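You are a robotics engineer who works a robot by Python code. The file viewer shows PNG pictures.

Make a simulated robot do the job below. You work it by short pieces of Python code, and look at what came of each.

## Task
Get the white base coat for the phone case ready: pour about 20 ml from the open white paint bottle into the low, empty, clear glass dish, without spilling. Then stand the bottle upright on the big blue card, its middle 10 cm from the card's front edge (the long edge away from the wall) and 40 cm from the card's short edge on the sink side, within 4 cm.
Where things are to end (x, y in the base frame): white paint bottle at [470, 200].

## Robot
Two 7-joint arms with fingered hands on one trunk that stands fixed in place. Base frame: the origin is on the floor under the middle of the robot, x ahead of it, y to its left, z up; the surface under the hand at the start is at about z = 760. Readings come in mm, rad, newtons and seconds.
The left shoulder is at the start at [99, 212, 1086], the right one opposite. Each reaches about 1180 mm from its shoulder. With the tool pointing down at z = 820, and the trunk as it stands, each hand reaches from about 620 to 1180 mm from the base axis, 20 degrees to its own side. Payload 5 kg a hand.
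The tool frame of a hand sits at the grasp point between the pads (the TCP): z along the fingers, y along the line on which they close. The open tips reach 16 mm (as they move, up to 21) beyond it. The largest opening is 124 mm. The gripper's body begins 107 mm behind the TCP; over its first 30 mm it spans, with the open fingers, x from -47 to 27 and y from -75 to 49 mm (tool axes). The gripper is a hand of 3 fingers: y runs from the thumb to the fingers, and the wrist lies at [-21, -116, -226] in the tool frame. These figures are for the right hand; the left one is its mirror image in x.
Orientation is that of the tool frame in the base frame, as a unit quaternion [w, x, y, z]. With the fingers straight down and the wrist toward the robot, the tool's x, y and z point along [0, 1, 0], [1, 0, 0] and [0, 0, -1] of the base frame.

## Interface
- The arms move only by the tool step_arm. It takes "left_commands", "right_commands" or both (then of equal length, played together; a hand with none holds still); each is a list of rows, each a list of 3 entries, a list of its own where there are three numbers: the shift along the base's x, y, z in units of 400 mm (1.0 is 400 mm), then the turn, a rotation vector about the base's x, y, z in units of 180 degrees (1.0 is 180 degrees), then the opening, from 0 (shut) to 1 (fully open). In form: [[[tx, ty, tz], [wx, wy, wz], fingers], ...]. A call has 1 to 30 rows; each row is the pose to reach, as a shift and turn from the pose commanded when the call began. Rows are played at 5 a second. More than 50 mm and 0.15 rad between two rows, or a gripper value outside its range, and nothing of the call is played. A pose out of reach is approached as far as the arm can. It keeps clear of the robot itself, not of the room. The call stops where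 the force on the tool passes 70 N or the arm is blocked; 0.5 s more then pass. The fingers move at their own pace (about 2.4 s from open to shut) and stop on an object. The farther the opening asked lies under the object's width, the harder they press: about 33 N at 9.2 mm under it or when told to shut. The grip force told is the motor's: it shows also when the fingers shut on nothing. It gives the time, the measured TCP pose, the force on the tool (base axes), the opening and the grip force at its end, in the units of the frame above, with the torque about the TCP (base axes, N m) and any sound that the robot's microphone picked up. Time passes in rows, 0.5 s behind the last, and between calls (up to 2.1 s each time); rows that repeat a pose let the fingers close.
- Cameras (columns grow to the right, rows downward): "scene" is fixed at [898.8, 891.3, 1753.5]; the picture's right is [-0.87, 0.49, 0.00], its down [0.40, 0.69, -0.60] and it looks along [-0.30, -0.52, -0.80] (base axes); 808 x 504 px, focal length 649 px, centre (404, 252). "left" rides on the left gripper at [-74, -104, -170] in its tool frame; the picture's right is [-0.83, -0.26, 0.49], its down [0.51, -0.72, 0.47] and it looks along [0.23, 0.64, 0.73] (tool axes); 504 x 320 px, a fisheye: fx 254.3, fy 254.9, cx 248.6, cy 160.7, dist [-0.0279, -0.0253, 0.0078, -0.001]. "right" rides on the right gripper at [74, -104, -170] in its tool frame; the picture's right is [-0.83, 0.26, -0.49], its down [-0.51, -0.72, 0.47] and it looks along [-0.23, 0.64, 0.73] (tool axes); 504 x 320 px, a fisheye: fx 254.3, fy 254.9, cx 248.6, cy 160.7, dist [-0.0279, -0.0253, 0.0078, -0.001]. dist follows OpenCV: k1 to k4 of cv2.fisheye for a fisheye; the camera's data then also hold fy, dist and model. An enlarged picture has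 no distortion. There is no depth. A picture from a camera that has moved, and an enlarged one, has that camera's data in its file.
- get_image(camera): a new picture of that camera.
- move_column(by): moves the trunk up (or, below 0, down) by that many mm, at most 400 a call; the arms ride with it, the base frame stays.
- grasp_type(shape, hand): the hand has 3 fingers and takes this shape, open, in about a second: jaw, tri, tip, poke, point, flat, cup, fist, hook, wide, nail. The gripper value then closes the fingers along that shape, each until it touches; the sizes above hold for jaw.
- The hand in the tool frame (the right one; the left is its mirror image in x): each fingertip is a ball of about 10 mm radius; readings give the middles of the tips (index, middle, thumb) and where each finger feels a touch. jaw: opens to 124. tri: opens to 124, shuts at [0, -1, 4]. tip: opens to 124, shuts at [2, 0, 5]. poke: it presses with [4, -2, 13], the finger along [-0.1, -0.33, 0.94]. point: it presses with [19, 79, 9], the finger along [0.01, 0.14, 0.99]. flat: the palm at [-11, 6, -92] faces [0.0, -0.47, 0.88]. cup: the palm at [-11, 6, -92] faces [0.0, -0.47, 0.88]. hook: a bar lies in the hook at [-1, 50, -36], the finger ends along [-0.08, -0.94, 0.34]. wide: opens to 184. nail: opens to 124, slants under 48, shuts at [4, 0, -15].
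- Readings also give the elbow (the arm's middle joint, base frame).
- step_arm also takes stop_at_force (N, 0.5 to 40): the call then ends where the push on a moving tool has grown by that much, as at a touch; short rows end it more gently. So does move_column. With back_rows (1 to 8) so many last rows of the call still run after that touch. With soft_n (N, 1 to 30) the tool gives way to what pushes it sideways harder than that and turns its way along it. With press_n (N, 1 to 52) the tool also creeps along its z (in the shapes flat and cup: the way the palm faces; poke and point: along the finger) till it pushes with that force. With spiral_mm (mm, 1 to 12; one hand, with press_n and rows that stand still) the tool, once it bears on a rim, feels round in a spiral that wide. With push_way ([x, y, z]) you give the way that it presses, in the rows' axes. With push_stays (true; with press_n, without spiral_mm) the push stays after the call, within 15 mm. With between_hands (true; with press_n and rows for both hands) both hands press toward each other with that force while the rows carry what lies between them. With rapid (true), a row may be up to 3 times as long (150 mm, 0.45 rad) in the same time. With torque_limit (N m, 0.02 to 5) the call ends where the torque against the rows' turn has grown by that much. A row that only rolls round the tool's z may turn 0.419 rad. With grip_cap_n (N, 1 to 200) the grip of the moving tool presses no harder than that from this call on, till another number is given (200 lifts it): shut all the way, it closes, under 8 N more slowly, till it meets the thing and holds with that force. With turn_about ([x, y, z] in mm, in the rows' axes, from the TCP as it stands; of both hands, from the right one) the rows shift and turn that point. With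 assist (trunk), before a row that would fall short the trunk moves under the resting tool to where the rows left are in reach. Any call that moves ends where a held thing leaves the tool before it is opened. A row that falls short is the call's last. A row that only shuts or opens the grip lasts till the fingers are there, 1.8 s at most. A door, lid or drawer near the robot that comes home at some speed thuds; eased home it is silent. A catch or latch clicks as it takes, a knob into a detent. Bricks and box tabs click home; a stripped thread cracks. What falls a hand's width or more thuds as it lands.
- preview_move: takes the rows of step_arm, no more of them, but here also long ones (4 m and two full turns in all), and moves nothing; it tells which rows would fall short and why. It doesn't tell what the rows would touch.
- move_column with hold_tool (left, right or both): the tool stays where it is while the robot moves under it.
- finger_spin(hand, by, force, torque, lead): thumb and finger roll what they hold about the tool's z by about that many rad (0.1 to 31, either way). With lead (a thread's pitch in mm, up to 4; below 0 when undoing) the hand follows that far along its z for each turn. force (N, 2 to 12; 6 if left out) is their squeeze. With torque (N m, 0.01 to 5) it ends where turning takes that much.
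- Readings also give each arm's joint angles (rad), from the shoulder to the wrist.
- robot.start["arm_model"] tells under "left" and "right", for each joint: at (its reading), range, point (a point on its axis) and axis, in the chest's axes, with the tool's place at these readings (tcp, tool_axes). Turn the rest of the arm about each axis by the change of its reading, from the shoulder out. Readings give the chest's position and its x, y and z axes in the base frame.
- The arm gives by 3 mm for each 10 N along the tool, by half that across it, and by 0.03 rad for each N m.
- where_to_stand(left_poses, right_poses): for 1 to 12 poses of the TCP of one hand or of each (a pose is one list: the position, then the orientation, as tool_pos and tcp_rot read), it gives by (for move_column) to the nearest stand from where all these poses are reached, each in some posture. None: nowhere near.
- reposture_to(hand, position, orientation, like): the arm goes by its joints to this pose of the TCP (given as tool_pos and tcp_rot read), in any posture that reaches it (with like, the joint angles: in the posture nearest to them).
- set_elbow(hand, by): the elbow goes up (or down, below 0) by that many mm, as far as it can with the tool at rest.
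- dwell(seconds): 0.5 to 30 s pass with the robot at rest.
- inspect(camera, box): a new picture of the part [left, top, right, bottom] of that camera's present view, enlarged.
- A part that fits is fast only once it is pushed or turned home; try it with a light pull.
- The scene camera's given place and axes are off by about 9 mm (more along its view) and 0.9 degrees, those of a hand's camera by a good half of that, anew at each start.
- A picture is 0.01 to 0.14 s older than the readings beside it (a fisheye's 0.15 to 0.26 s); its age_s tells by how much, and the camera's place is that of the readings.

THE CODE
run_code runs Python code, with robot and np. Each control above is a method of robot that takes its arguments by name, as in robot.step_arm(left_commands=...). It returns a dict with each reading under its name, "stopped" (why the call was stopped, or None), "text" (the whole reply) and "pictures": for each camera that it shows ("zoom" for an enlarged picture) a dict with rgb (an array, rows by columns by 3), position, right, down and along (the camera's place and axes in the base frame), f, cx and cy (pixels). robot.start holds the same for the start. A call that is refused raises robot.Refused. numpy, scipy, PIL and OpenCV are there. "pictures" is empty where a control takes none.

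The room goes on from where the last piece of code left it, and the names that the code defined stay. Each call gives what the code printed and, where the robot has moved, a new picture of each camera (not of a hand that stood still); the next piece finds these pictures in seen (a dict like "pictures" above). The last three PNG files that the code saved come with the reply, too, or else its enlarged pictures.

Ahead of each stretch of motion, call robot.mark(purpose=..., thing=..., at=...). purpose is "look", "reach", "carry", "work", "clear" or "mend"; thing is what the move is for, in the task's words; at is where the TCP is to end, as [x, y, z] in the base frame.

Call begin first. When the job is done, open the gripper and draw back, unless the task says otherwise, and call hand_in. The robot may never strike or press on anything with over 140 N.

Request:
begin()

```text
The code runs in /workdir/runs/start0.
time: 0.0
left_tool_pos: [538.4, 556.3, 1030.9]
left_tcp_rot: [-0.001, 0.707, 0.707, 0.0]
left_wrist_force: [1.2, -0.3, -0.4]
left_wrist_torque: [-0.04, 0.01, -0.02]
left_finger_gap: 123.8
left_grip_force: 0.0
left_shape: jaw
left_fingertips: [[-8.3, 70.8, 3.4], [15.5, 72.0, 4.6], [0.2, -72.3, 1.6]]
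left_joint angles: [0.496, 1.258, 0.812, 2.108, 1.384, -1.688, 0.304]
left_elbow: [109.6, 673.4, 961.5]
right_tool_pos: [730.7, -63.4, 1075.1]
right_tcp_rot: [0.0, 0.707, 0.707, 0.0]
right_wrist_force: [0.1, -1.1, 0.9]
right_wrist_torque: [-0.01, 0.02, 0.02]
right_finger_gap: 123.6
right_grip_force: 0.2
right_shape: jaw
right_fingertips: [[9.4, 70.7, 3.4], [-16.2, 71.8, 4.1], [-0.2, -72.3, 2.1]]
right_joint angles: [2.002, 0.503, -0.817, 1.96, 0.939, -2.011, 1.026]
right_elbow: [526.8, -420.5, 1021.7]
trunk travel left (down, up): [-275.0, 288.0]
chest position: [83.1, 0.0, 1098.4]
chest axes: [[0.8074, -0.0002, -0.59], [0.0002, 1.0, 0.0], [0.59, -0.0001, 0.8074]]
at 0 s; pictures: scene, right, left
```

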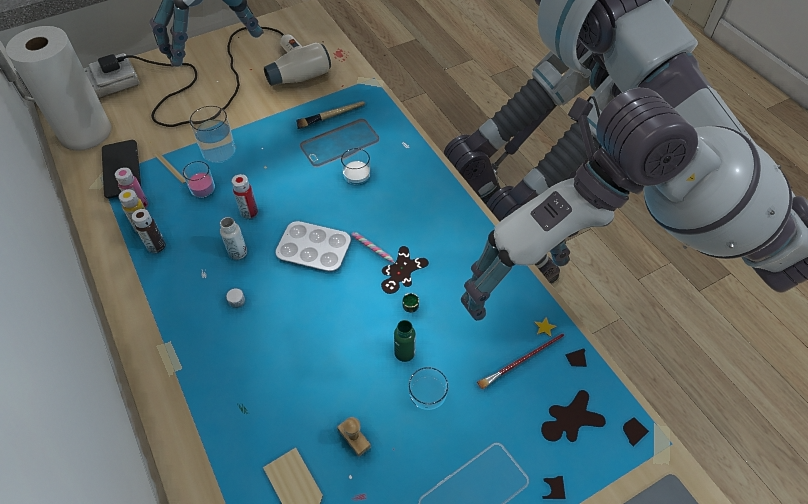

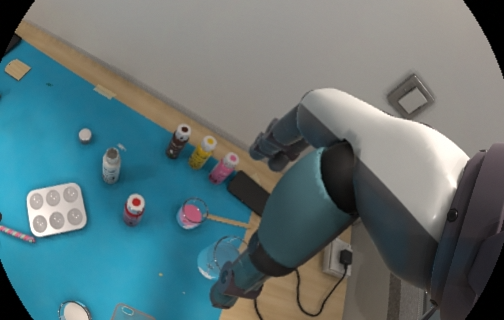

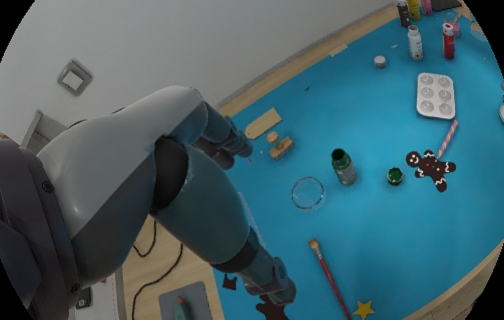

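```python
from PIL import Image
import json
print(robot.start.keys())
for k,v in robot.start['pictures'].items():
    print(k,{a:b for a,b in v.items() if a!='rgb'})
print(json.dumps(robot.start['arm_model']))
Z={}
def zoom(cam,box,name):
    r=robot.inspect(camera=cam,box=box)
    p=r['pictures']['zoom']; Z[name]=p
    Image.fromarray(p['rgb']).save(name+'.png')
    print(name,p['rgb'].shape,{a:b for a,b in p.items() if a!='rgb'})
    return p
zoom('scene',[150,160,310,310],'z1')
zoom('scene',[350,280,490,420],'z2')
zoom('scene',[280,70,440,200],'z3')
```

```text
dict_keys(['stopped', 'text', 'time', 'left_tool_pos', 'left_tcp_rot', 'left_wrist_force', 'left_wrist_torque', 'left_finger_gap', 'left_grip_force', 'left_shape', 'left_fingertips', 'left_joint angles', 'left_elbow', 'right_tool_pos', 'right_tcp_rot', 'right_wrist_force', 'right_wrist_torque', 'right_finger_gap', 'right_grip_force', 'right_shape', 'right_fingertips', 'right_joint angles', 'right_elbow', 'trunk travel left (down, up)', 'chest position', 'chest axes', 'pictures', 'arm_model'])
scene {'position': array([ 898.8,  891.3, 1753.5]), 'right': array([-0.8691,  0.4947,  0.    ]), 'down': array([ 0.3952,  0.6944, -0.6013]), 'along': array([-0.2975, -0.5226, -0.799 ]), 'f': 649.4, 'cx': 404.0, 'cy': 252.0, 'age_s': 0.073}
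right {'position': array([ 627.1,    9.8, 1245. ]), 'right': array([ 0.2617, -0.8301,  0.4925]), 'down': array([-0.7213, -0.5072, -0.4717]), 'along': array([ 0.6413, -0.2319, -0.7314]), 'f': 254.3, 'cx': 248.6, 'cy': 160.7, 'fy': 254.9, 'dist': array([-0.0279, -0.0253,  0.0078, -0.001 ]), 'model': 'fisheye', 'age_s': 0.211}
left {'position': array([ 435.3,  481.7, 1202. ]), 'right': array([-0.262 , -0.8297, -0.4929]), 'down': array([-0.7216,  0.5077, -0.4707]), 'along': array([ 0.6408,  0.2324, -0.7317]), 'f': 254.3, 'cx': 248.6, 'cy': 160.7, 'fy': 254.9, 'dist': array([-0.0279, -0.0253,  0.0078, -0.001 ]), 'model': 'fisheye', 'age_s': 0.22}
{"left": {"at": [0.49498, 1.25891, 0.81193, 2.10871, 1.38457, -1.68721, 0.30299], "range": [[-1.15192, 2.96706], [-0.40143, 2.56563], [-2.56563, 2.56563], [0.03491, 2.51327], [-2.86234, 2.86234], [-2.00713, 2.00713], [-3.00197, 3.00197]], "point": [[20.0, 127.9, 0.0], [20.0, 211.7, 0.0], [40.9, 348.3, -38.8], [99.7, 675.0, -95.6], [132.4, 666.6, 46.2], [181.5, 577.6, 328.8], [234.2, 577.6, 312.8]], "axis": [[0.0, -1.0, 0.0], [0.88, 0.0, 0.475], [-0.1457, -0.9518, 0.27], [0.9496, -0.2111, -0.2316], [-0.1636, 0.2964, -0.941], [-0.087, -0.9544, -0.2855], [-0.957, 0.0004, 0.29]], "slides": [false, false, false, false, false, false, false], "tcp": [408.0, 556.2, 214.9], "tool_axes": [[0.0004, 1.0, -0.0001], [0.8076, -0.0003, 0.5898], [0.5898, -0.0004, -0.8076]]}, "right": {"at": [2.00137, 0.50248, -0.81716, 1.95931, 0.93846, -2.0101, 1.02573], "range": [[-1.15192, 2.96706], [-0.40143, 2.56563], [-2.56563, 2.56563], [0.03491, 2.51327], [-2.86234, 2.86234], [-2.00713, 2.00713], [-3.00197, 3.00197]], "point": [[20.0, -128.0, 0.0], [20.0, -211.7, 0.0], [134.3, -280.9, 52.5], [402.2, -419.2, 202.6], [390.8, -317.1, 306.1], [309.5, -84.8, 478.1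], [362.2, -84.8, 462.1]], "axis": [[0.0, -1.0, 0.0], [0.4175, 0.0, -0.9087], [0.7964, -0.4816, 0.3659], [-0.6039, -0.5997, 0.525], [-0.2707, 0.7739, 0.5725], [0.2479, -0.5187, 0.8183], [0.957, -0.0002, -0.29]], "slides": [false, false, false, false, false, false, false], "tcp": [536.1, -63.4, 364.3], "tool_axes": [[0.0003, 1.0, 0.0002], [0.8076, -0.0003, 0.5898], [0.5898, 0.0, -0.8076]]}}
z1 (504, 808, 3) {'position': array([ 898.8,  891.3, 1753.5]), 'right': array([-0.8691,  0.4947,  0.    ]), 'down': array([ 0.3952,  0.6944, -0.6013]), 'along': array([-0.2975, -0.5226, -0.799 ]), 'f': 2182.1, 'cx': 988.6, 'cy': 309.1, 'age_s': 0.073}
z2 (504, 808, 3) {'position': array([ 898.8,  891.3, 1753.5]), 'right': array([-0.8691,  0.4947,  0.    ]), 'down': array([ 0.3952,  0.6944, -0.6013]), 'along': array([-0.2975, -0.5226, -0.799 ]), 'f': 2338.0, 'cx': 346.4, 'cy': -100.8, 'age_s': 0.073}
z3 (504, 808, 3) {'position': array([ 898.8,  891.3, 1753.5]), 'right': array([-0.8691,  0.4947,  0.    ]), 'down': array([ 0.3952,  0.6944, -0.6013]), 'along': array([-0.2975, -0.5226, -0.799 ]), 'f': 2517.8, 'cx': 574.6, 'cy': 705.6, 'age_s': 0.073}
at 0 s; pictures: z1.png, z2.png, z3.png
```

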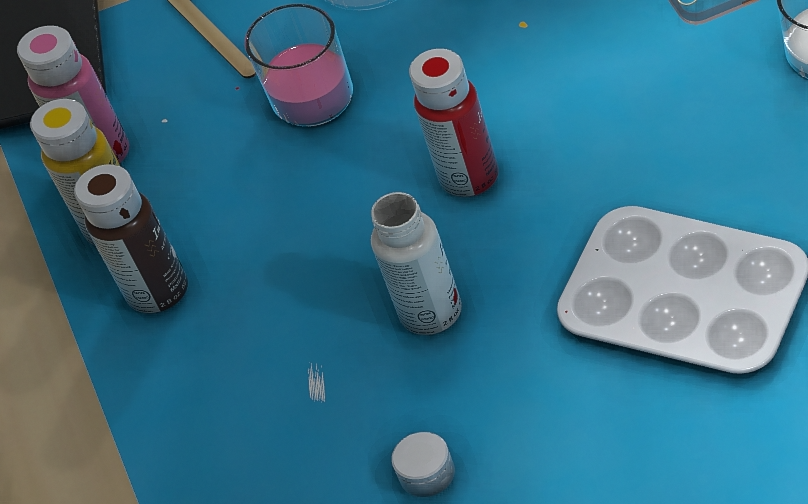

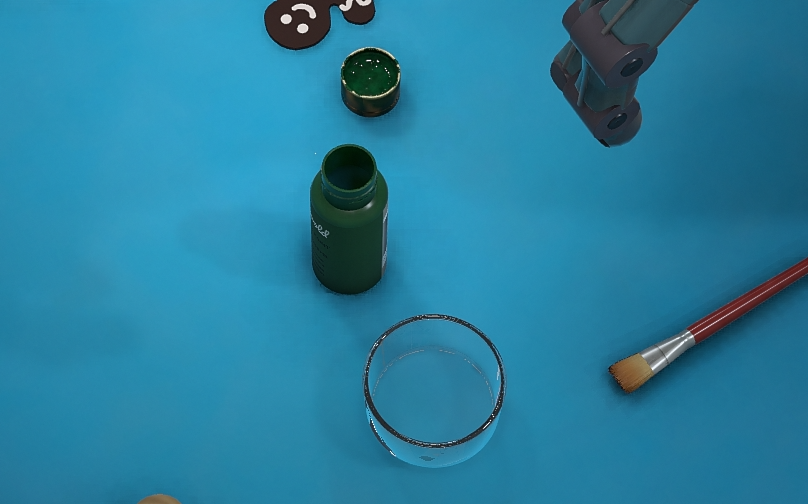

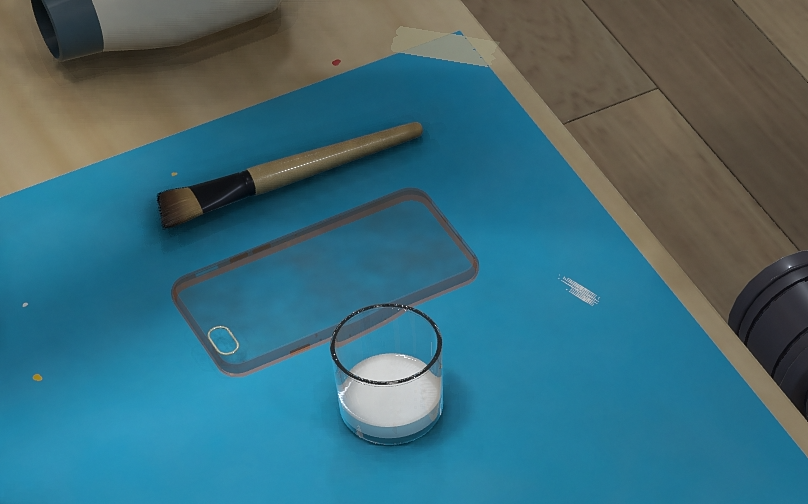

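```python
import cv2
from scipy.spatial.transform import Rotation as Rot
np.set_printoptions(precision=3,suppress=True,linewidth=160)
def ray(p,u,v):
    if p.get('model')=='fisheye':
        K=np.array([[p['f'],0,p['cx']],[0,p['fy'],p['cy']],[0,0,1.]])
        xy=cv2.fisheye.undistortPoints(np.array([[[u,v]]],float),K,np.array(p['dist'],float))[0,0]
    else:
        xy=[(u-p['cx'])/p['f'],(v-p['cy'])/p['f']]
    d=xy[0]*p['right']+xy[1]*p['down']+p['along']
    return np.array(p['position'],float),d/np.linalg.norm(d)
def onz(p,u,v,z=760):
    o,d=ray(p,u,v); return o+d*(z-o[2])/d[2]
def proj(p,X):
    X=np.atleast_2d(X)-p['position']
    c=np.stack([X@p['right'],X@p['down'],X@p['along']],1)
    if p.get('model')=='fisheye':
        r=np.hypot(c[:,0],c[:,1]); th=np.arctan2(r,c[:,2]); k=p['dist']
        td=th*(1+k[0]*th**2+k[1]*th**4+k[2]*th**6+k[3]*th**8)
        return np.stack([p['cx']+p['f']*td*c[:,0]/r,p['cy']+p['fy']*td*c[:,1]/r],1)
    return np.stack([p['cx']+p['f']*c[:,0]/c[:,2],p['cy']+p['f']*c[:,1]/c[:,2]],1)
def tri(*obs):
    A=np.zeros((3,3));b=np.zeros(3);rs=[]
    for p,u,v in obs:
        o,d=ray(p,u,v);M=np.eye(3)-np.outer(d,d);A+=M;b+=M@o;rs.append((o,M))
    X=np.linalg.solve(A,b)
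    return X,[float(np.linalg.norm(M@(X-o))) for o,M in rs]
S0=robot.start['pictures']
zoom('right',[70,115,160,205],'r1')
zoom('left',[275,135,375,225],'l1')
zoom('left',[365,10,465,90],'l2')
```

```text
r1 (504, 504, 3) {'position': array([ 627.1,    9.8, 1245. ]), 'right': array([ 0.262, -0.83 ,  0.492]), 'down': array([-0.721, -0.507, -0.472]), 'along': array([ 0.641, -0.232, -0.731]), 'f': 966.4, 'cx': 856.6, 'cy': 255.2, 'age_s': 0.211}
l1 (504, 504, 3) {'position': array([ 435.3,  481.7, 1202. ]), 'right': array([-0.262, -0.83 , -0.493]), 'down': array([-0.722,  0.508, -0.471]), 'along': array([ 0.641,  0.232, -0.732]), 'f': 1097.5, 'cx': -114.9, 'cy': 156.1, 'age_s': 0.22}
l2 (504, 504, 3) {'position': array([ 435.3,  481.7, 1202. ]), 'right': array([-0.262, -0.83 , -0.493]), 'down': array([-0.722,  0.508, -0.471]), 'along': array([ 0.641,  0.232, -0.732]), 'f': 455.3, 'cx': -233.9, 'cy': 578.9, 'age_s': 0.22}
at 0 s; pictures: r1.png, l1.png, l2.png
```

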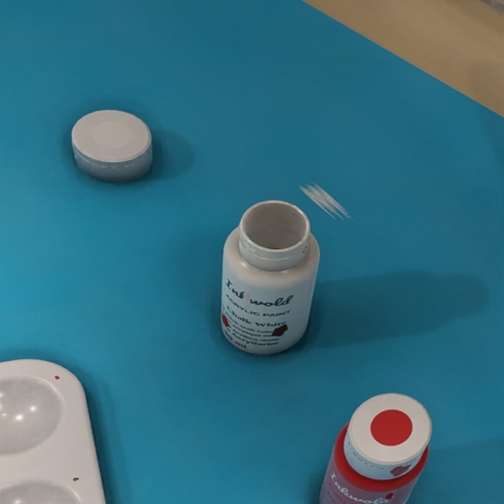

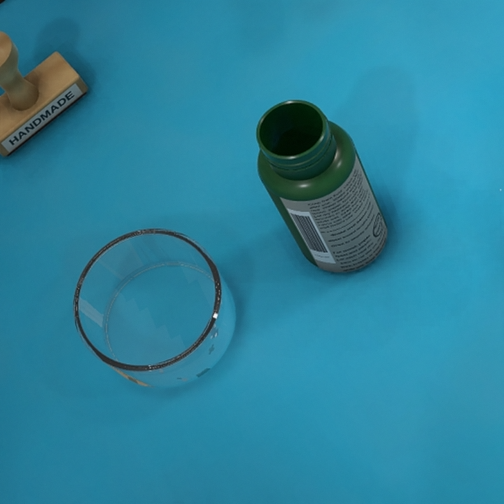

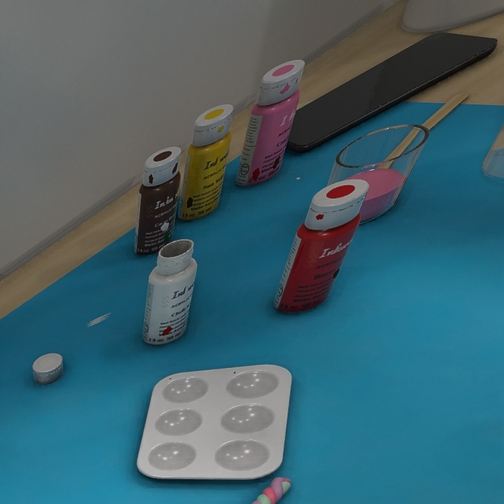

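```python
z1,z2,z3,r1,l1,l2=[Z[k] for k in ['z1','z2','z3','r1','l1','l2']]
print('white mouth',tri((z1,395.5,210),(r1,274.5,226),(l2,176,248)))
print('white mouth sr',tri((z1,395.5,210),(r1,274.5,226)))
print('white mouth lr',tri((l2,176,248),(r1,274.5,226)))
print('red top',tri((z1,435,66),(r1,391,427),(l2,340,192)))
print('cap',tri((z1,420,455),(r1,111,136),(l2,48,361)))
print('scribble',tri((z1,317,383),(r1,326,201),(l2,99,320)))
print('green mouth',tri((z2,349,167),(l1,292,130)))
print('dish rim',tri((z2,435,380),(l1,147.5,300)))
for n,px in dict(cornerRF=(378,84),cornerLF=(672,443),backR=(105,181),back2=(224,503),leftedge=(593,500),palette=(313,245),glass=(356,175),gingerbread=(403,268),gcap=(411,305),brush=(484,383),brush2=(563,336),stamp=(355,440),star=(545,327),candy1=(352,235),pinkglass=(202,188),brown=(155,245),green=(405,352)).items():
    print(n,onz(S0['scene'],*px))
zoom('scene',[205,205,265,270],'z4')
zoom('scene',[395,355,460,420],'z5')
zoom('right',[95,140,130,190],'r2')
```

```text
white mouth (array([811.689, 115.325, 870.367]), [9.465295957847466, 2.2070512625148937, 10.220086399528542])
white mouth sr (array([809.109, 111.845, 879.974]), [0.014073309089153076, 0.014073309089134138])
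white mouth lr (array([819.105, 117.512, 858.596]), [0.6260870457751436, 0.6260870457750854])
red top (array([758.982,  37.129, 876.393]), [11.419940459332933, 3.4241592664647906, 11.7298620042858])
cap (array([849.82 , 210.956, 797.909]), [7.195380566294917, 1.9483987715108972, 8.155241648752])
scribble (array([880.77 , 130.282, 781.35 ]), [9.353665390692736, 1.9948817058496124, 10.260443983929877])
green mouth (array([641.126, 446.694, 874.041]), [3.7111311232329482, 3.711131123232962])
dish rim (array([643.628, 523.738, 811.012]), [1.3829051887630044, 1.382905188763059])
cornerRF [ 335.316 -223.568  760.   ]
cornerLF [349.104 775.027 760.   ]
backR [ 979.346 -228.252  760.   ]
back2 [991.411 514.356 760.   ]
leftedge [512.927 781.736 760.   ]
palette [673.185 139.884 760.   ]
glass [516.365  15.488 760.   ]
gingerbread [549.135 273.27  760.   ]
gcap [577.095 351.723 760.   ]
brush [548.118 544.141 760.   ]
brush2 [378.5   538.154 760.   ]
stamp [778.82  524.867 760.   ]
star [394.8  508.07 760.  ]
candy1 [596.595 155.122 760.   ]
pinkglass [ 810.013 -109.149  760.   ]
brown [938.263 -11.    760.   ]
green [633.617 428.968 760.   ]
z4 (504, 808, 3) {'position': array([ 898.8,  891.3, 1753.5]), 'right': array([-0.869,  0.495,  0.   ]), 'down': array([ 0.395,  0.694, -0.601]), 'along': array([-0.297, -0.523, -0.799]), 'f': 5035.7, 'cx': 1714.4, 'cy': 364.4, 'age_s': 0.073}
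z5 (504, 808, 3) {'position': array([ 898.8,  891.3, 1753.5]), 'right': array([-0.869,  0.495,  0.   ]), 'down': array([ 0.395,  0.694, -0.601]), 'along': array([-0.297, -0.523, -0.799]), 'f': 5035.7, 'cx': 221.8, 'cy': -798.6, 'age_s': 0.073}
r2 (504, 504, 3) {'position': array([ 627.1,    9.8, 1245. ]), 'right': array([ 0.262, -0.83 ,  0.492]), 'down': array([-0.721, -0.507, -0.472]), 'along': array([ 0.641, -0.232, -0.731]), 'f': 1880.1, 'cx': 1394.2, 'cy': 214.7, 'age_s': 0.211}
at 0 s; pictures: z4.png, z5.png, r2.png
```

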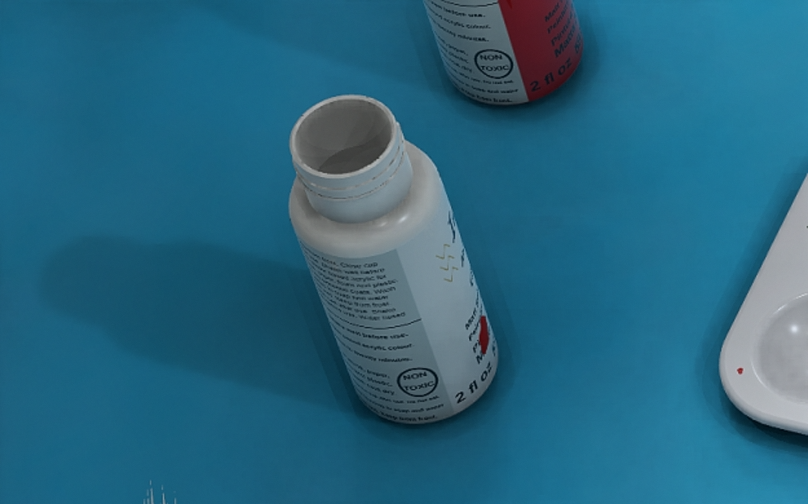

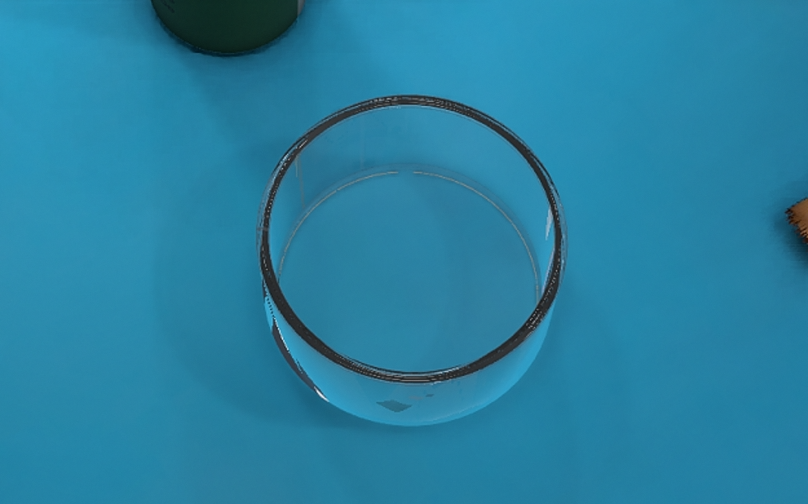

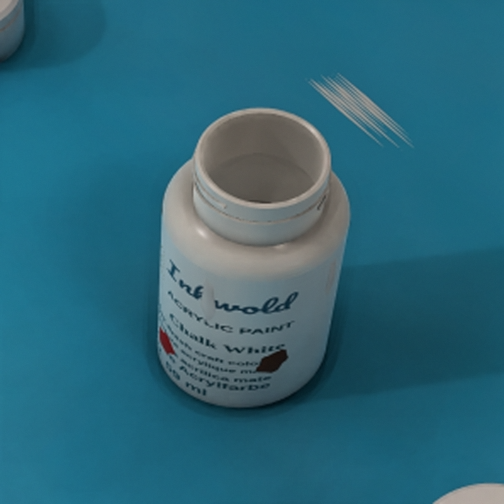

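```python
def tiles(cam,boxes):
    out=[]
    for b in boxes:
        try:
            r=robot.inspect(camera=cam,box=b); out.append(r['pictures']['zoom'])
        except Exception as e: print(cam,b,e)
    return out
TS=tiles('scene',[[x,y,x+202,y+126] for x in range(60,640,140) for y in range(0,379,94)])
TL=tiles('left',[[x,y,x+90,y+90] for x in range(190,415,56) for y in range(0,231,57)])
TR=tiles('right',[[x,y,x+90,y+90] for x in range(0,250,60) for y in range(20,231,52)])
X0,X1,Y0,Y1=300,1060,-300,850
def ortho(T,z=760,s=1.2,rng=None):
    x0,x1,y0,y1=rng or (X0,X1,Y0,Y1)
    xs=x1-np.arange(int((x1-x0)*s))/s; ys=y1-np.arange(int((y1-y0)*s))/s
    YY,XX=np.meshgrid(ys,xs); P=np.stack([XX.ravel(),YY.ravel(),np.full(XX.size,z)],1)
    img=np.zeros(XX.shape+(3,),np.uint8); best=np.full(XX.shape,1e9)
    for p in T:
        uv=proj(p,P); h,w=p['rgb'].shape[:2]
        u=uv[:,0].reshape(XX.shape).astype(np.float32); v=uv[:,1].reshape(XX.shape).astype(np.float32)
        front=((P-p['position'])@p['along']>0).reshape(XX.shape)
        sc=np.maximum(abs(u-w/2)/(w/2),abs(v-h/2)/(h/2)); ok=(sc<0.99)&(sc<best)&front
        im=cv2.remap(p['rgb'],u,v,cv2.INTER_LINEAR); img[ok]=im[ok]; best[ok]=sc[ok]
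    return img
OS,OL,OR_=ortho(TS),ortho(TL),ortho(TR)
for n,i in zip(['os','ol','or'],[OS,OL,OR_]): Image.fromarray(i).save(n+'.png')
```

```text
scene [620, 0, 822, 126] 822 is not a number from 0 to 808
scene [620, 94, 822, 220] 822 is not a number from 0 to 808
scene [620, 188, 822, 314] 822 is not a number from 0 to 808
scene [620, 282, 822, 408] 822 is not a number from 0 to 808
scene [620, 376, 822, 502] 822 is not a number from 0 to 808
at 0 s; pictures: os.png, ol.png, or.png
```

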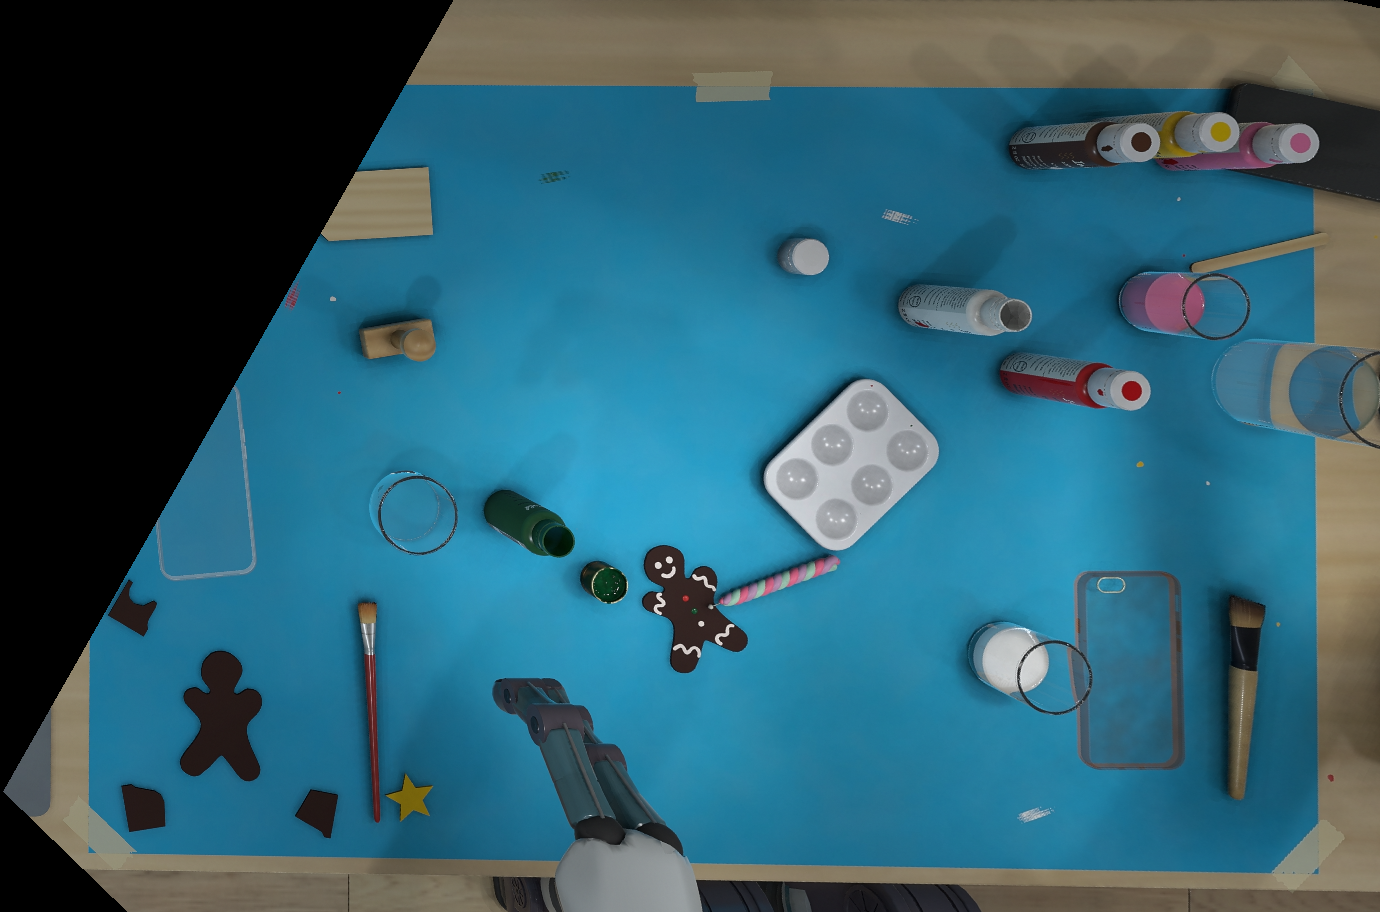

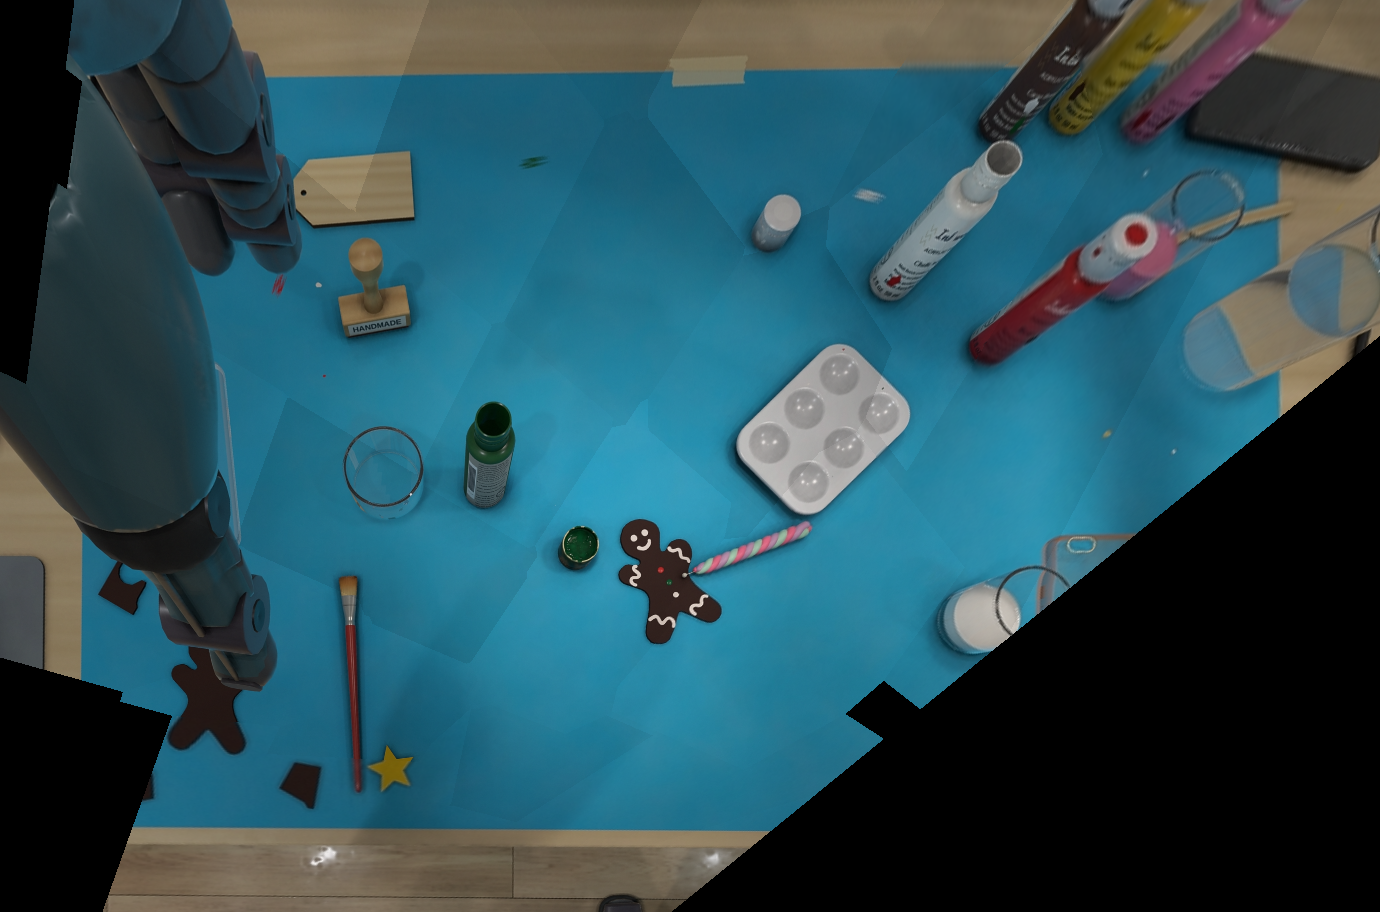

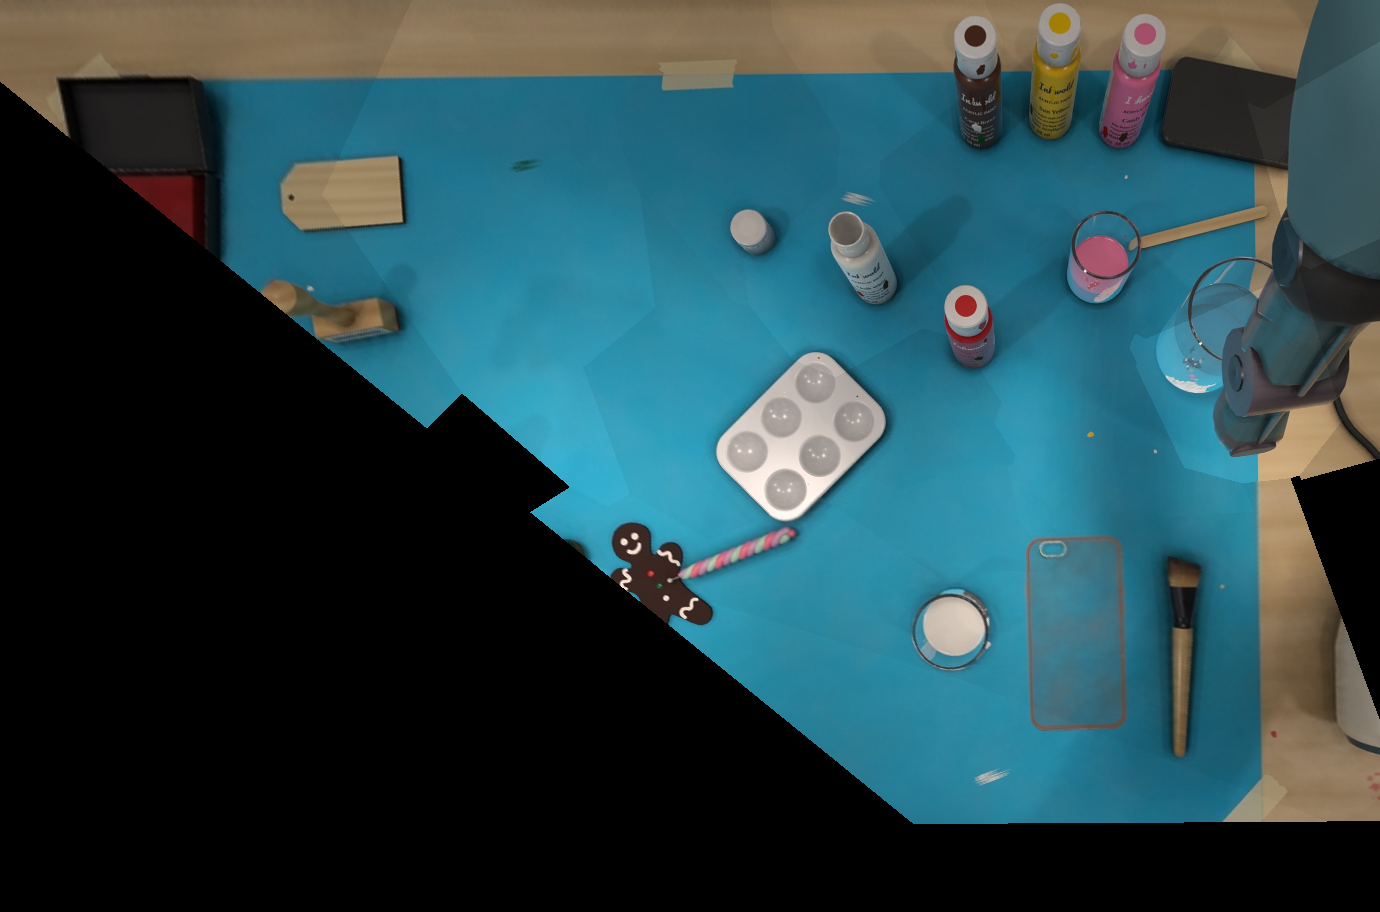

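```python
from scipy.optimize import least_squares
def o2w(u,v,s=1.2): return np.array([X1-v/s,Y1-u/s,760.])
F=[ # scene,left,right,height
((553,177),(533,162),(525,166),0),((899,217),(868,196),(856,199),0),((333,299),(318.5,285),(310,289),0),
((339,393),(324,376),None,0),((1140,464),(1107,434),(1090.5,435),0),((1208,483),(1174,451.5),(1155,451.5),0),
((1179,199),(1146,173),(1126,177),0),((1035,815),None,(991,777),0),((1331,777),None,(1274,734),0),((1278,624),None,(1222,587),0),
((410,798),(391,769),None,2),((686,598),(661,570),(651,573.5),4),((696,101),(673,86),(663,90),0),((770,99),(745,83),(734,87),0),
((292,297),(279,285),None,0),
((1141,142),None,(975,36),None),((1221,131),None,(1060,23),None),((1300,142),None,(1145,33.5),None),((1132,391),(1136,234),(966,306),None),
((1015,315),(1004,158),(846,228),None),((559,541),(493,418),None,None),((418,515),(383.5,466.5),None,None),((872,386),(843,349.5),(819,358),None)]
cams=['scene','left','right']
def corr(p,c):
    q=dict(p); R=Rot.from_rotvec(c[3:]).as_matrix()
    q['position']=p['position']+c[:3]
    for k in ['right','down','along']: q[k]=R@p[k]
    return q
obs=[]
for i,f in enumerate(F):
    for j in range(3):
        if f[j] is not None:
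            d=o2w(*f[j])-S0[cams[j]]['position']; obs.append((i,j,d/np.linalg.norm(d)))
def unpack(x): return x[:18].reshape(3,6),x[18],x[19:].reshape(-1,3)
def res(x):
    C,z0,P=unpack(x); r=[]
    for i,j,d in obs:
        dd=Rot.from_rotvec(C[j,3:]).apply(d); v=P[i]-S0[cams[j]]['position']-C[j,:3]
        r+=list(np.cross(dd,v)/0.6)
    for i,f in enumerate(F):
        if f[3] is not None: r.append((P[i,2]-z0-f[3])/0.4)
    r+=list(C[0,:3]/6)+list(C[0,3:]/0.010)
    for j in (1,2): r+=list(C[j,:3]/3)+list(C[j,3:]/0.0055)
    r.append((z0-760)/4)
    return np.array(r)
P0=[]
for i,f in enumerate(F):
    P0.append(o2w(*(f[1] or f[2])))
sol=least_squares(res,np.r_[np.zeros(18),760,np.ravel(P0)])
C,z0,P=unpack(sol.x)
print(C[:,:3],np.degrees(C[:,3:]),z0,sol.cost); print(P)
CC=dict(zip(cams,C))
def fx(p,cam): return corr(p,CC[cam])
for n,px in dict(front1=(500,858),front2=(1200,872),right1=(1316,600),back=(600,86),left=(90,750)).items():
    uv=proj(S0['scene'],o2w(*px))[0]; print(n,onz(fx(S0['scene'],'scene'),*uv,z0))
```

```text
[[ 2.003 -0.341 -4.154]
 [-0.327  0.267  0.851]
 [-0.174 -0.182  0.64 ]] [[ 1.118 -0.624  0.498]
 [ 0.756 -0.218  0.318]
 [ 0.085 -0.296 -0.399]] 759.19613055646 16.34324504001048
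[[ 929.323  414.326  759.138]
 [ 898.912  135.679  759.363]
 [ 827.016  594.115  759.325]
 [ 750.048  588.734  759.284]
 [ 699.786  -58.946  759.216]
 [ 685.285 -112.893  759.285]
 [ 915.66   -90.397  759.253]
 [ 414.762   25.954  759.298]
 [ 449.243 -209.909  759.179]
 [ 571.938 -167.878  759.23 ]
 [ 420.156  530.023  761.254]
 [ 586.545  307.516  762.909]
 [ 992.52   297.997  759.063]
 [ 994.517  238.176  759.081]
 [ 828.144  627.541  759.057]
 [ 956.062   30.466  853.611]
 [ 964.517  -27.158  853.678]
 [ 956.958  -84.528  853.427]
 [ 772.984   37.938  854.155]
 [ 827.577  119.263  850.737]
 [ 656.114  453.998  852.046]
 [ 658.018  534.535  788.873]
 [ 762.46   164.368  770.311]]
front1 [371.445 455.722 759.196]
front2 [ 371.088 -105.764  759.196]
right1 [ 591.802 -198.392  759.196]
back [1004.467  376.497  759.196]
left [453.463 791.185 759.196]
at 0 s; pictures: none, as the robot has not moved
```

```python
def circ(c,r,z,n=90):
    t=np.linspace(0,2*np.pi,n); return np.stack([c[0]+r*np.cos(t),c[1]+r*np.sin(t),np.full(n,z)],1)
def overlay(p,curves,name,scale=1):
    im=cv2.resize(p['rgb'],None,fx=scale,fy=scale,interpolation=cv2.INTER_CUBIC).copy()
    for cu in curves:
        uv=(proj(p,cu)+0.5)*scale-0.5
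        for a in uv: cv2.circle(im,(int(round(a[0])),int(round(a[1]))),1,(255,60,0),-1)
    Image.fromarray(im).save(name+'.png'); return im
z4,z5,r2=fx(Z['z4'],'scene'),fx(Z['z5'],'scene'),fx(Z['r2'],'right')
print(tri((z4,343,137),(r2,262,159),(fx(l2,'left'),176,248)))
print(tri((z5,411,239),(fx(l1,'left'),147.5,300)))
B=[827.5,119.3]
cur=[circ(B,13,851,40),circ(B,17.5,829,40),circ(B,17.5,761,40)]
a=overlay(z4,cur,'a',1.5); b=overlay(r2,cur,'b',1.5)
D=[658,534.5]
overlay(z5,[circ(D,32,789,40),circ(D,32,760,40)],'c',1.5);
```

```text
(array([827.212, 119.429, 850.517]), [0.4451850721150636, 0.06408536620211287, 0.4627814376557195])
(array([657.723, 534.849, 786.937]), [0.08506993272683125, 0.08506993272687745])
at 0 s; pictures: a.png, b.png, c.png
```

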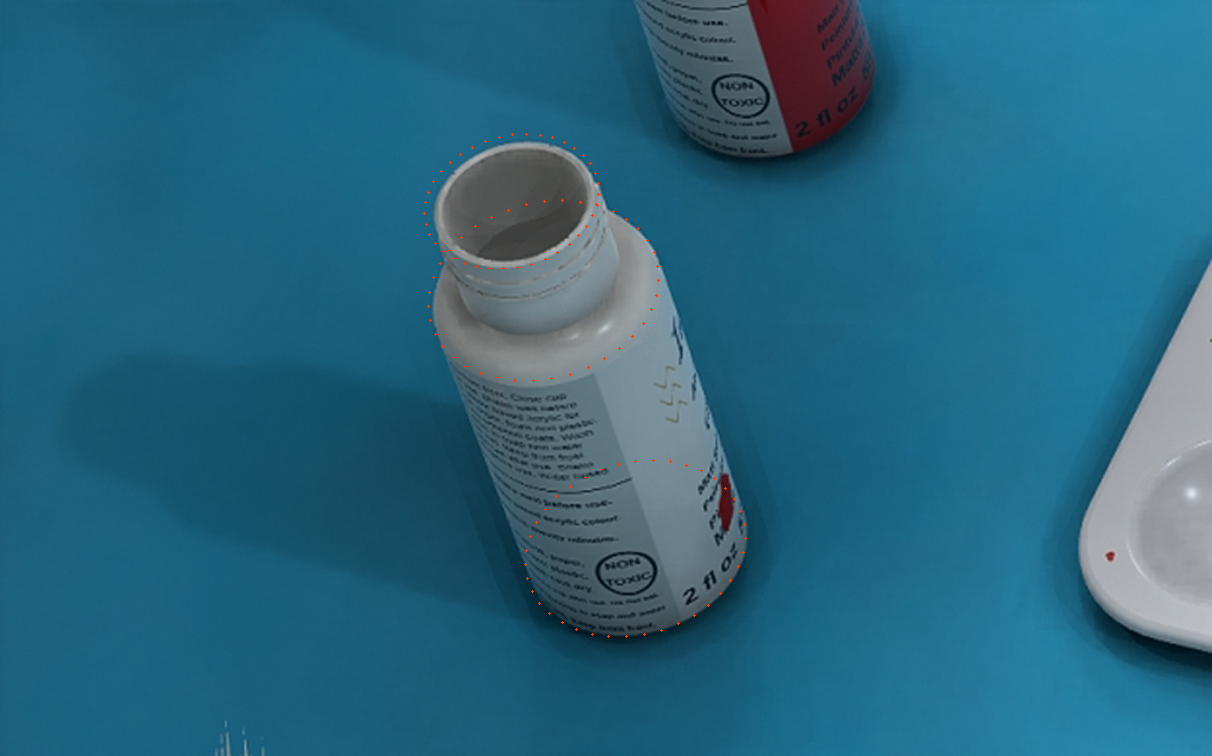

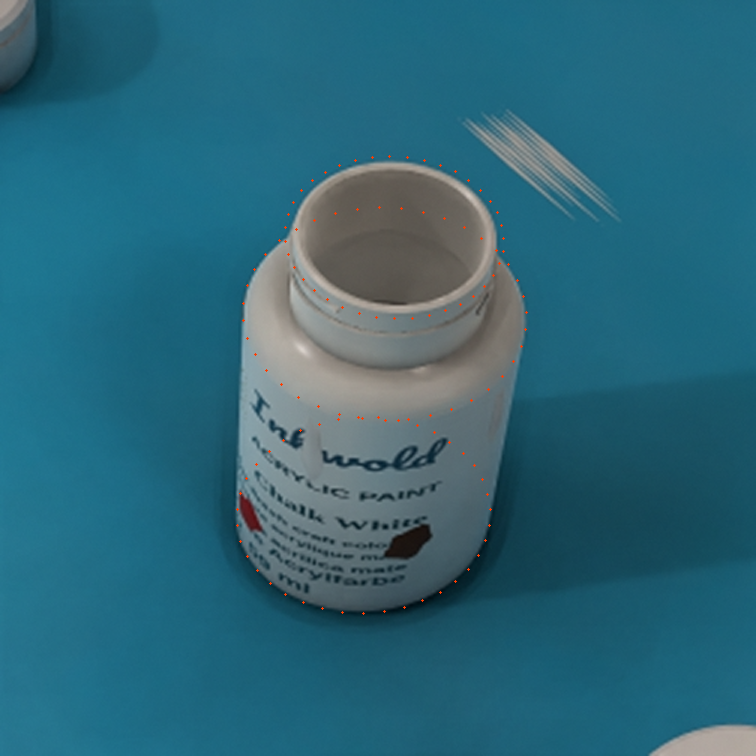

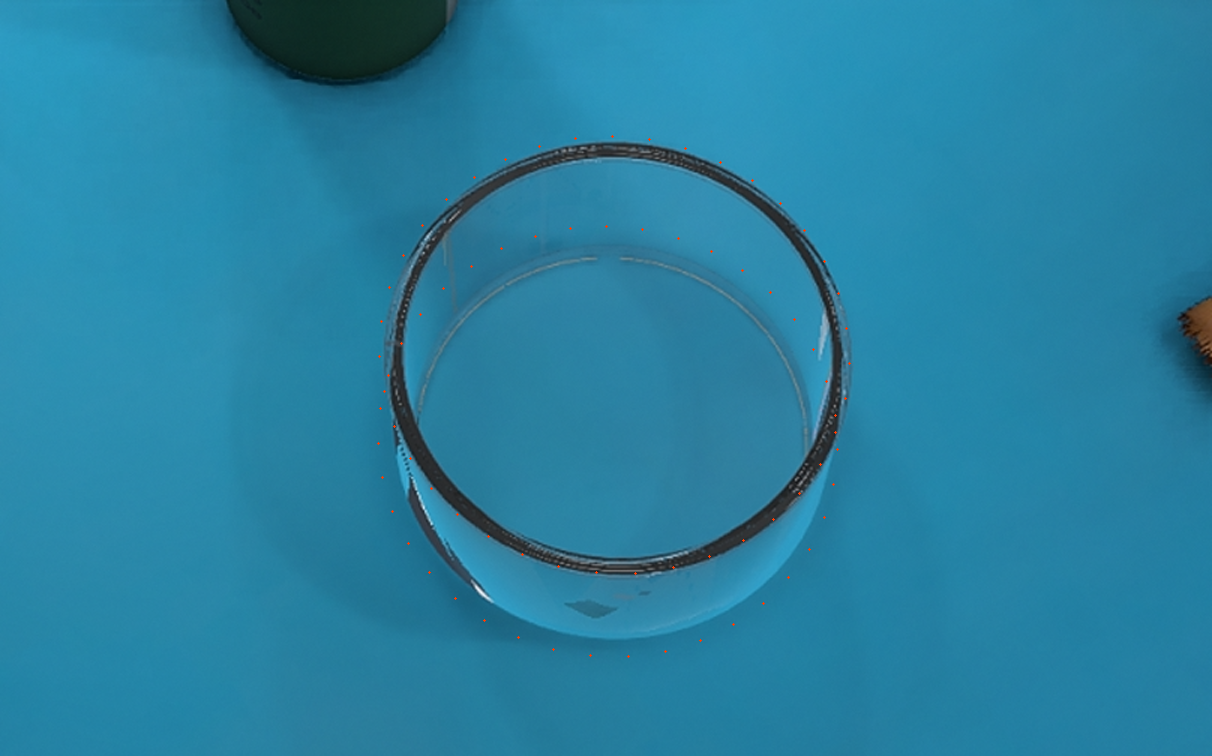

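```python
p=zoom('right',[104,145,122,163],'r3')
im=p['rgb'].astype(float); im=np.clip((im-30)*2.2,0,255).astype(np.uint8); Image.fromarray(im).save('r3.png')
zoom('scene',[440,130,660,330],'z6')
zoom('scene',[120,0,290,80],'z7')
```

```text
r3 (504, 504, 3) {'position': array([ 627.1,    9.8, 1245. ]), 'right': array([ 0.262, -0.83 ,  0.492]), 'down': array([-0.721, -0.507, -0.472]), 'along': array([ 0.641, -0.232, -0.731]), 'f': 1880.1, 'cx': 1378.9, 'cy': 308.3, 'age_s': 0.211}
z6 (504, 808, 3) {'position': array([ 898.8,  891.3, 1753.5]), 'right': array([-0.869,  0.495,  0.   ]), 'down': array([ 0.395,  0.694, -0.601]), 'along': array([-0.297, -0.523, -0.799]), 'f': 1636.6, 'cx': 36.1, 'cy': 307.4, 'age_s': 0.073}
z7 (504, 808, 3) {'position': array([ 898.8,  891.3, 1753.5]), 'right': array([-0.869,  0.495,  0.   ]), 'down': array([ 0.395,  0.694, -0.601]), 'along': array([-0.297, -0.523, -0.799]), 'f': 3086.7, 'cx': 1349.8, 'cy': 1197.7, 'age_s': 0.073}
at 0 s; pictures: r3.png, z6.png, z7.png
```

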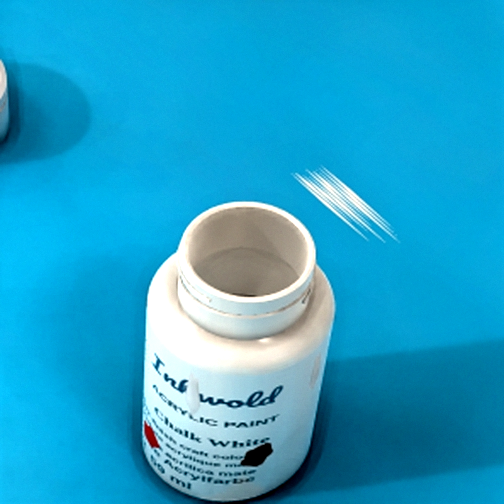

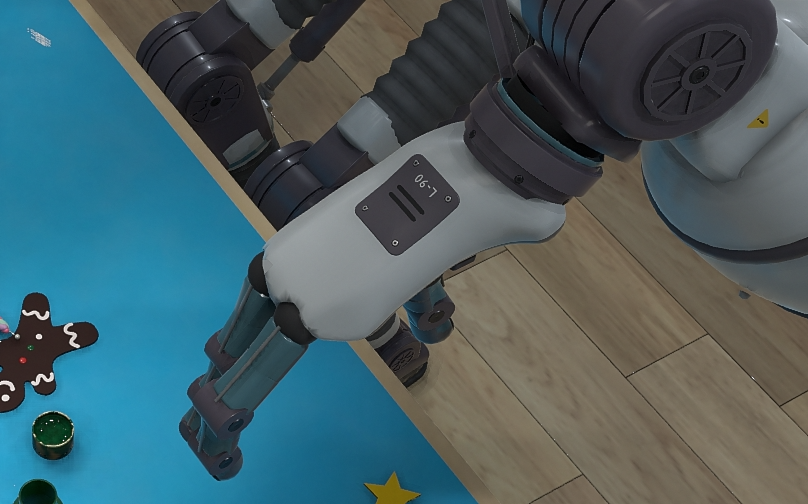

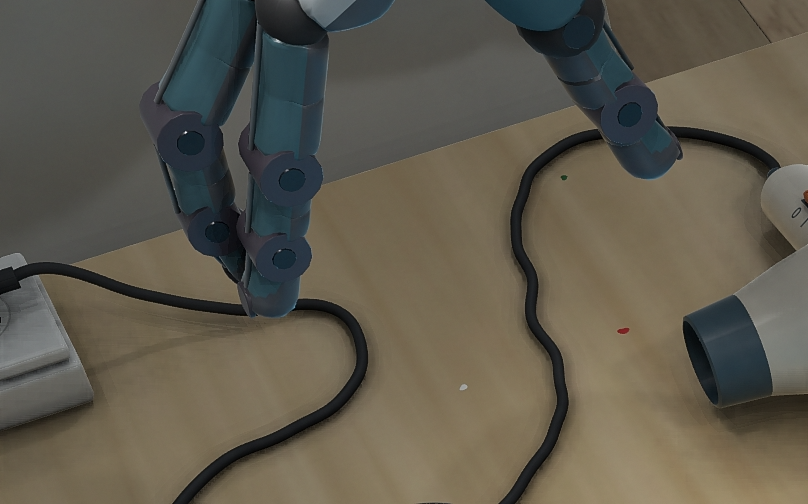

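```python
def Rtool(psi,th):
    psi,th=np.radians([psi,th])
    z=np.array([np.cos(psi)*np.cos(th),np.sin(psi)*np.cos(th),-np.sin(th)])
    y=np.array([-np.sin(psi),np.cos(psi),0]); return Rot.from_matrix(np.stack([np.cross(y,z),y,z],1))
def q2R(q): return Rot.from_quat([q[1],q[2],q[3],q[0]])
def R2q(R): q=R.as_quat(); return [q[3],q[0],q[1],q[2]]
cmd={'p':np.array(robot.start['left_tool_pos'],float),'R':q2R(robot.start['left_tcp_rot'])}
def rows(poses):
    return [[list(map(float,(np.array(p)-cmd['p'])/400)),list(map(float,(R*cmd['R'].inv()).as_rotvec()/np.pi)),float(g)] for p,R,g in poses]
for psi in (-90,-70,-50):
    ps=[([827-100*np.cos(np.radians(psi)),119-100*np.sin(np.radians(psi)),860],Rtool(psi,22),.6),([827,119,805],Rtool(psi,22),.6),([827,119,900],Rtool(psi,22),.6),
        ([658,590,860],Rtool(-90,22),.6),([658,580,830],Rtool(-90,80),.6),([658,580,825],Rtool(-90,120),.6),([658,590,860],Rtool(-90,22),.6),([470,200,860],Rtool(psi,22),.6),([470,200,805],Rtool(psi,22),.6),
        ([470-100*np.cos(np.radians(psi)),200-100*np.sin(np.radians(psi)),880],Rtool(psi,22),.6)]
    r=robot.preview_move(left_commands=rows(ps)); print(psi,r['text'])
```

```text
-90 every row is in reach
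left fingertips at the last pose, as now bent (base frame): [[542.0, 293.0, 887.0], [542.0, 301.0, 863.0], [399.0, 298.0, 879.0]]
-70 left hand would fall short: row 8, 9, 10 (row 8: joint 4 at its end (1 is at the shoulder); short by 65.0 mm and 0.052 rad; the last pose is in reach with the trunk moved by 100.0 mm; with assist the robot looks for a place from which the rows are in reach)
left fingertips at the last pose, as now bent (base frame): [[506.0, 312.0, 887.0], [503.0, 319.0, 863.0], [369.0, 267.0, 879.0]]
-50 left hand would fall short: row 8, 9, 10 (row 8: joint 4 at its end (1 is at the shoulder); short by 121.0 mm and 0.192 rad; the last pose is in reach with the trunk moved by 200.0 mm; with assist the robot looks for a place from which the rows are in reach)
left fingertips at the last pose, as now bent (base frame): [[465.0, 317.0, 887.0], [460.0, 323.0, 863.0], [352.0, 229.0, 879.0]]
at 0 s; pictures: scene
```

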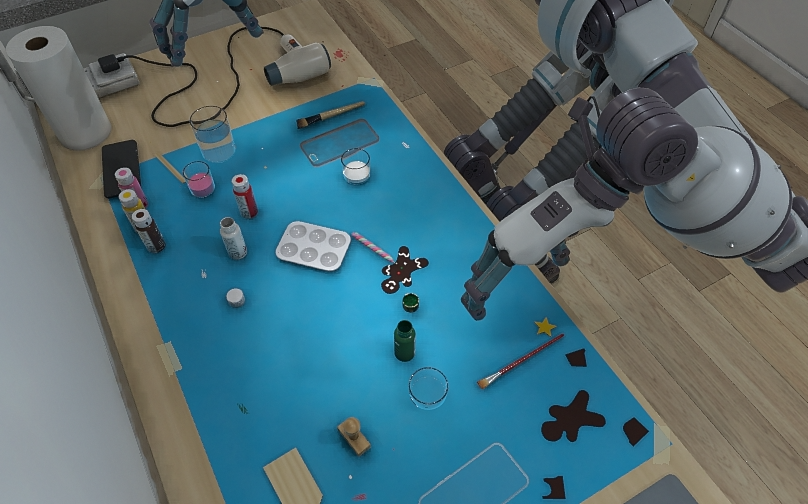

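```python
from scipy.interpolate import CubicSpline, PchipInterpolator
TH=25.; PSI=-58.
def hd(psi): return np.array([np.cos(np.radians(psi)),np.sin(np.radians(psi)),0])
def ease(n):
    t=np.arange(1,n+1)/n; return t-np.sin(2*np.pi*t)/(2*np.pi)*0.85
def path(keys,n,ts=None):
    # keys: x,y,z,psi,theta,grip
    K=np.array(keys,float)
    if ts is None:
        d=np.maximum(np.linalg.norm(np.diff(K[:,:3],axis=0),axis=1),np.linalg.norm(np.diff(K[:,3:5],axis=0),axis=1)*4)
        ts=np.r_[0,np.cumsum(d)]/d.sum()
    Q=PchipInterpolator(ts,K)(ease(n))
    return [(q[:3],Rtool(q[3],q[4]),float(np.clip(q[5],0,1))) for q in Q]
def check(ps):
    pp=[(cmd['p'],cmd['R'],0)]+ps
    print('max step',max(np.linalg.norm(b[0]-a[0]) for a,b in zip(pp,pp[1:])),max((b[1]*a[1].inv()).magnitude() for a,b in zip(pp,pp[1:])))
last={}
def go(ps,**kw):
    r=robot.step_arm(left_commands=rows(ps),**kw); last.clear(); last.update(r)
    if r['stopped'] is None: cmd['p']=np.array(ps[-1][0],float); cmd['R']=ps[-1][1]
    else: cmd['p']=np.array(r['left_tool_pos'],float); cmd['R']=q2R(r['left_tcp_rot']); print('STOPPED',r['stopped'])
    return r
def show(r): print('\n'.join(l for l in r['text'].split('\n') if not l.startswith('right_')))
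B=np.array([827.4,119.4,0])
G=B+hd(PSI)*3+[0,0,803]
PRE=G-hd(PSI)*65+[0,0,22]
keys=[[*cmd['p'],-90,90,1],[670,370,975,-74,55,.8],[755,235,880,-60,30,.62],[*PRE,PSI,TH,.58]]
ps=path(keys,19); check(ps)
print(robot.preview_move(left_commands=rows(ps))['text'])
robot.mark(purpose='reach',thing='white paint bottle',at=list(map(float,G)))
r=go(ps); show(r)
```

```text
max step 48.86859789168511 0.15025473860805136
every row is in reach
left fingertips at the last pose, as now bent (base frame): [[859.0, 203.0, 831.0], [854.0, 211.0, 808.0], [735.0, 132.0, 824.0]]
time: 4.8
left_tool_pos: [794.4, 170.3, 824.9]
left_tcp_rot: [0.47, 0.408, 0.739, -0.26]
left_wrist_force: [-0.8, 0.2, 0.5]
left_wrist_torque: [-0.01, -0.01, 0.0]
left_finger_gap: 73.2
left_grip_force: 0.1
left_shape: jaw
left_fingertips: [[-7.4, 44.4, 5.4], [14.5, 46.0, 4.5], [0.7, -47.2, 3.3]]
left_joint angles: [-0.976, 2.037, 1.175, 2.091, -0.129, -0.67, 3.016]
left_elbow: [341.1, 625.2, 1064.2]
left joints allow a turn about the tool's z of: [0.349, -2.793]
trunk travel left (down, up): [-275.0, 288.0]
chest position: [83.1, -0.1, 1098.6]
chest axes: [[0.8075, 0.0, -0.5899], [0.0, 1.0, 0.0001], [0.5899, -0.0001, 0.8075]]
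at 5 s; pictures: scene, left
```

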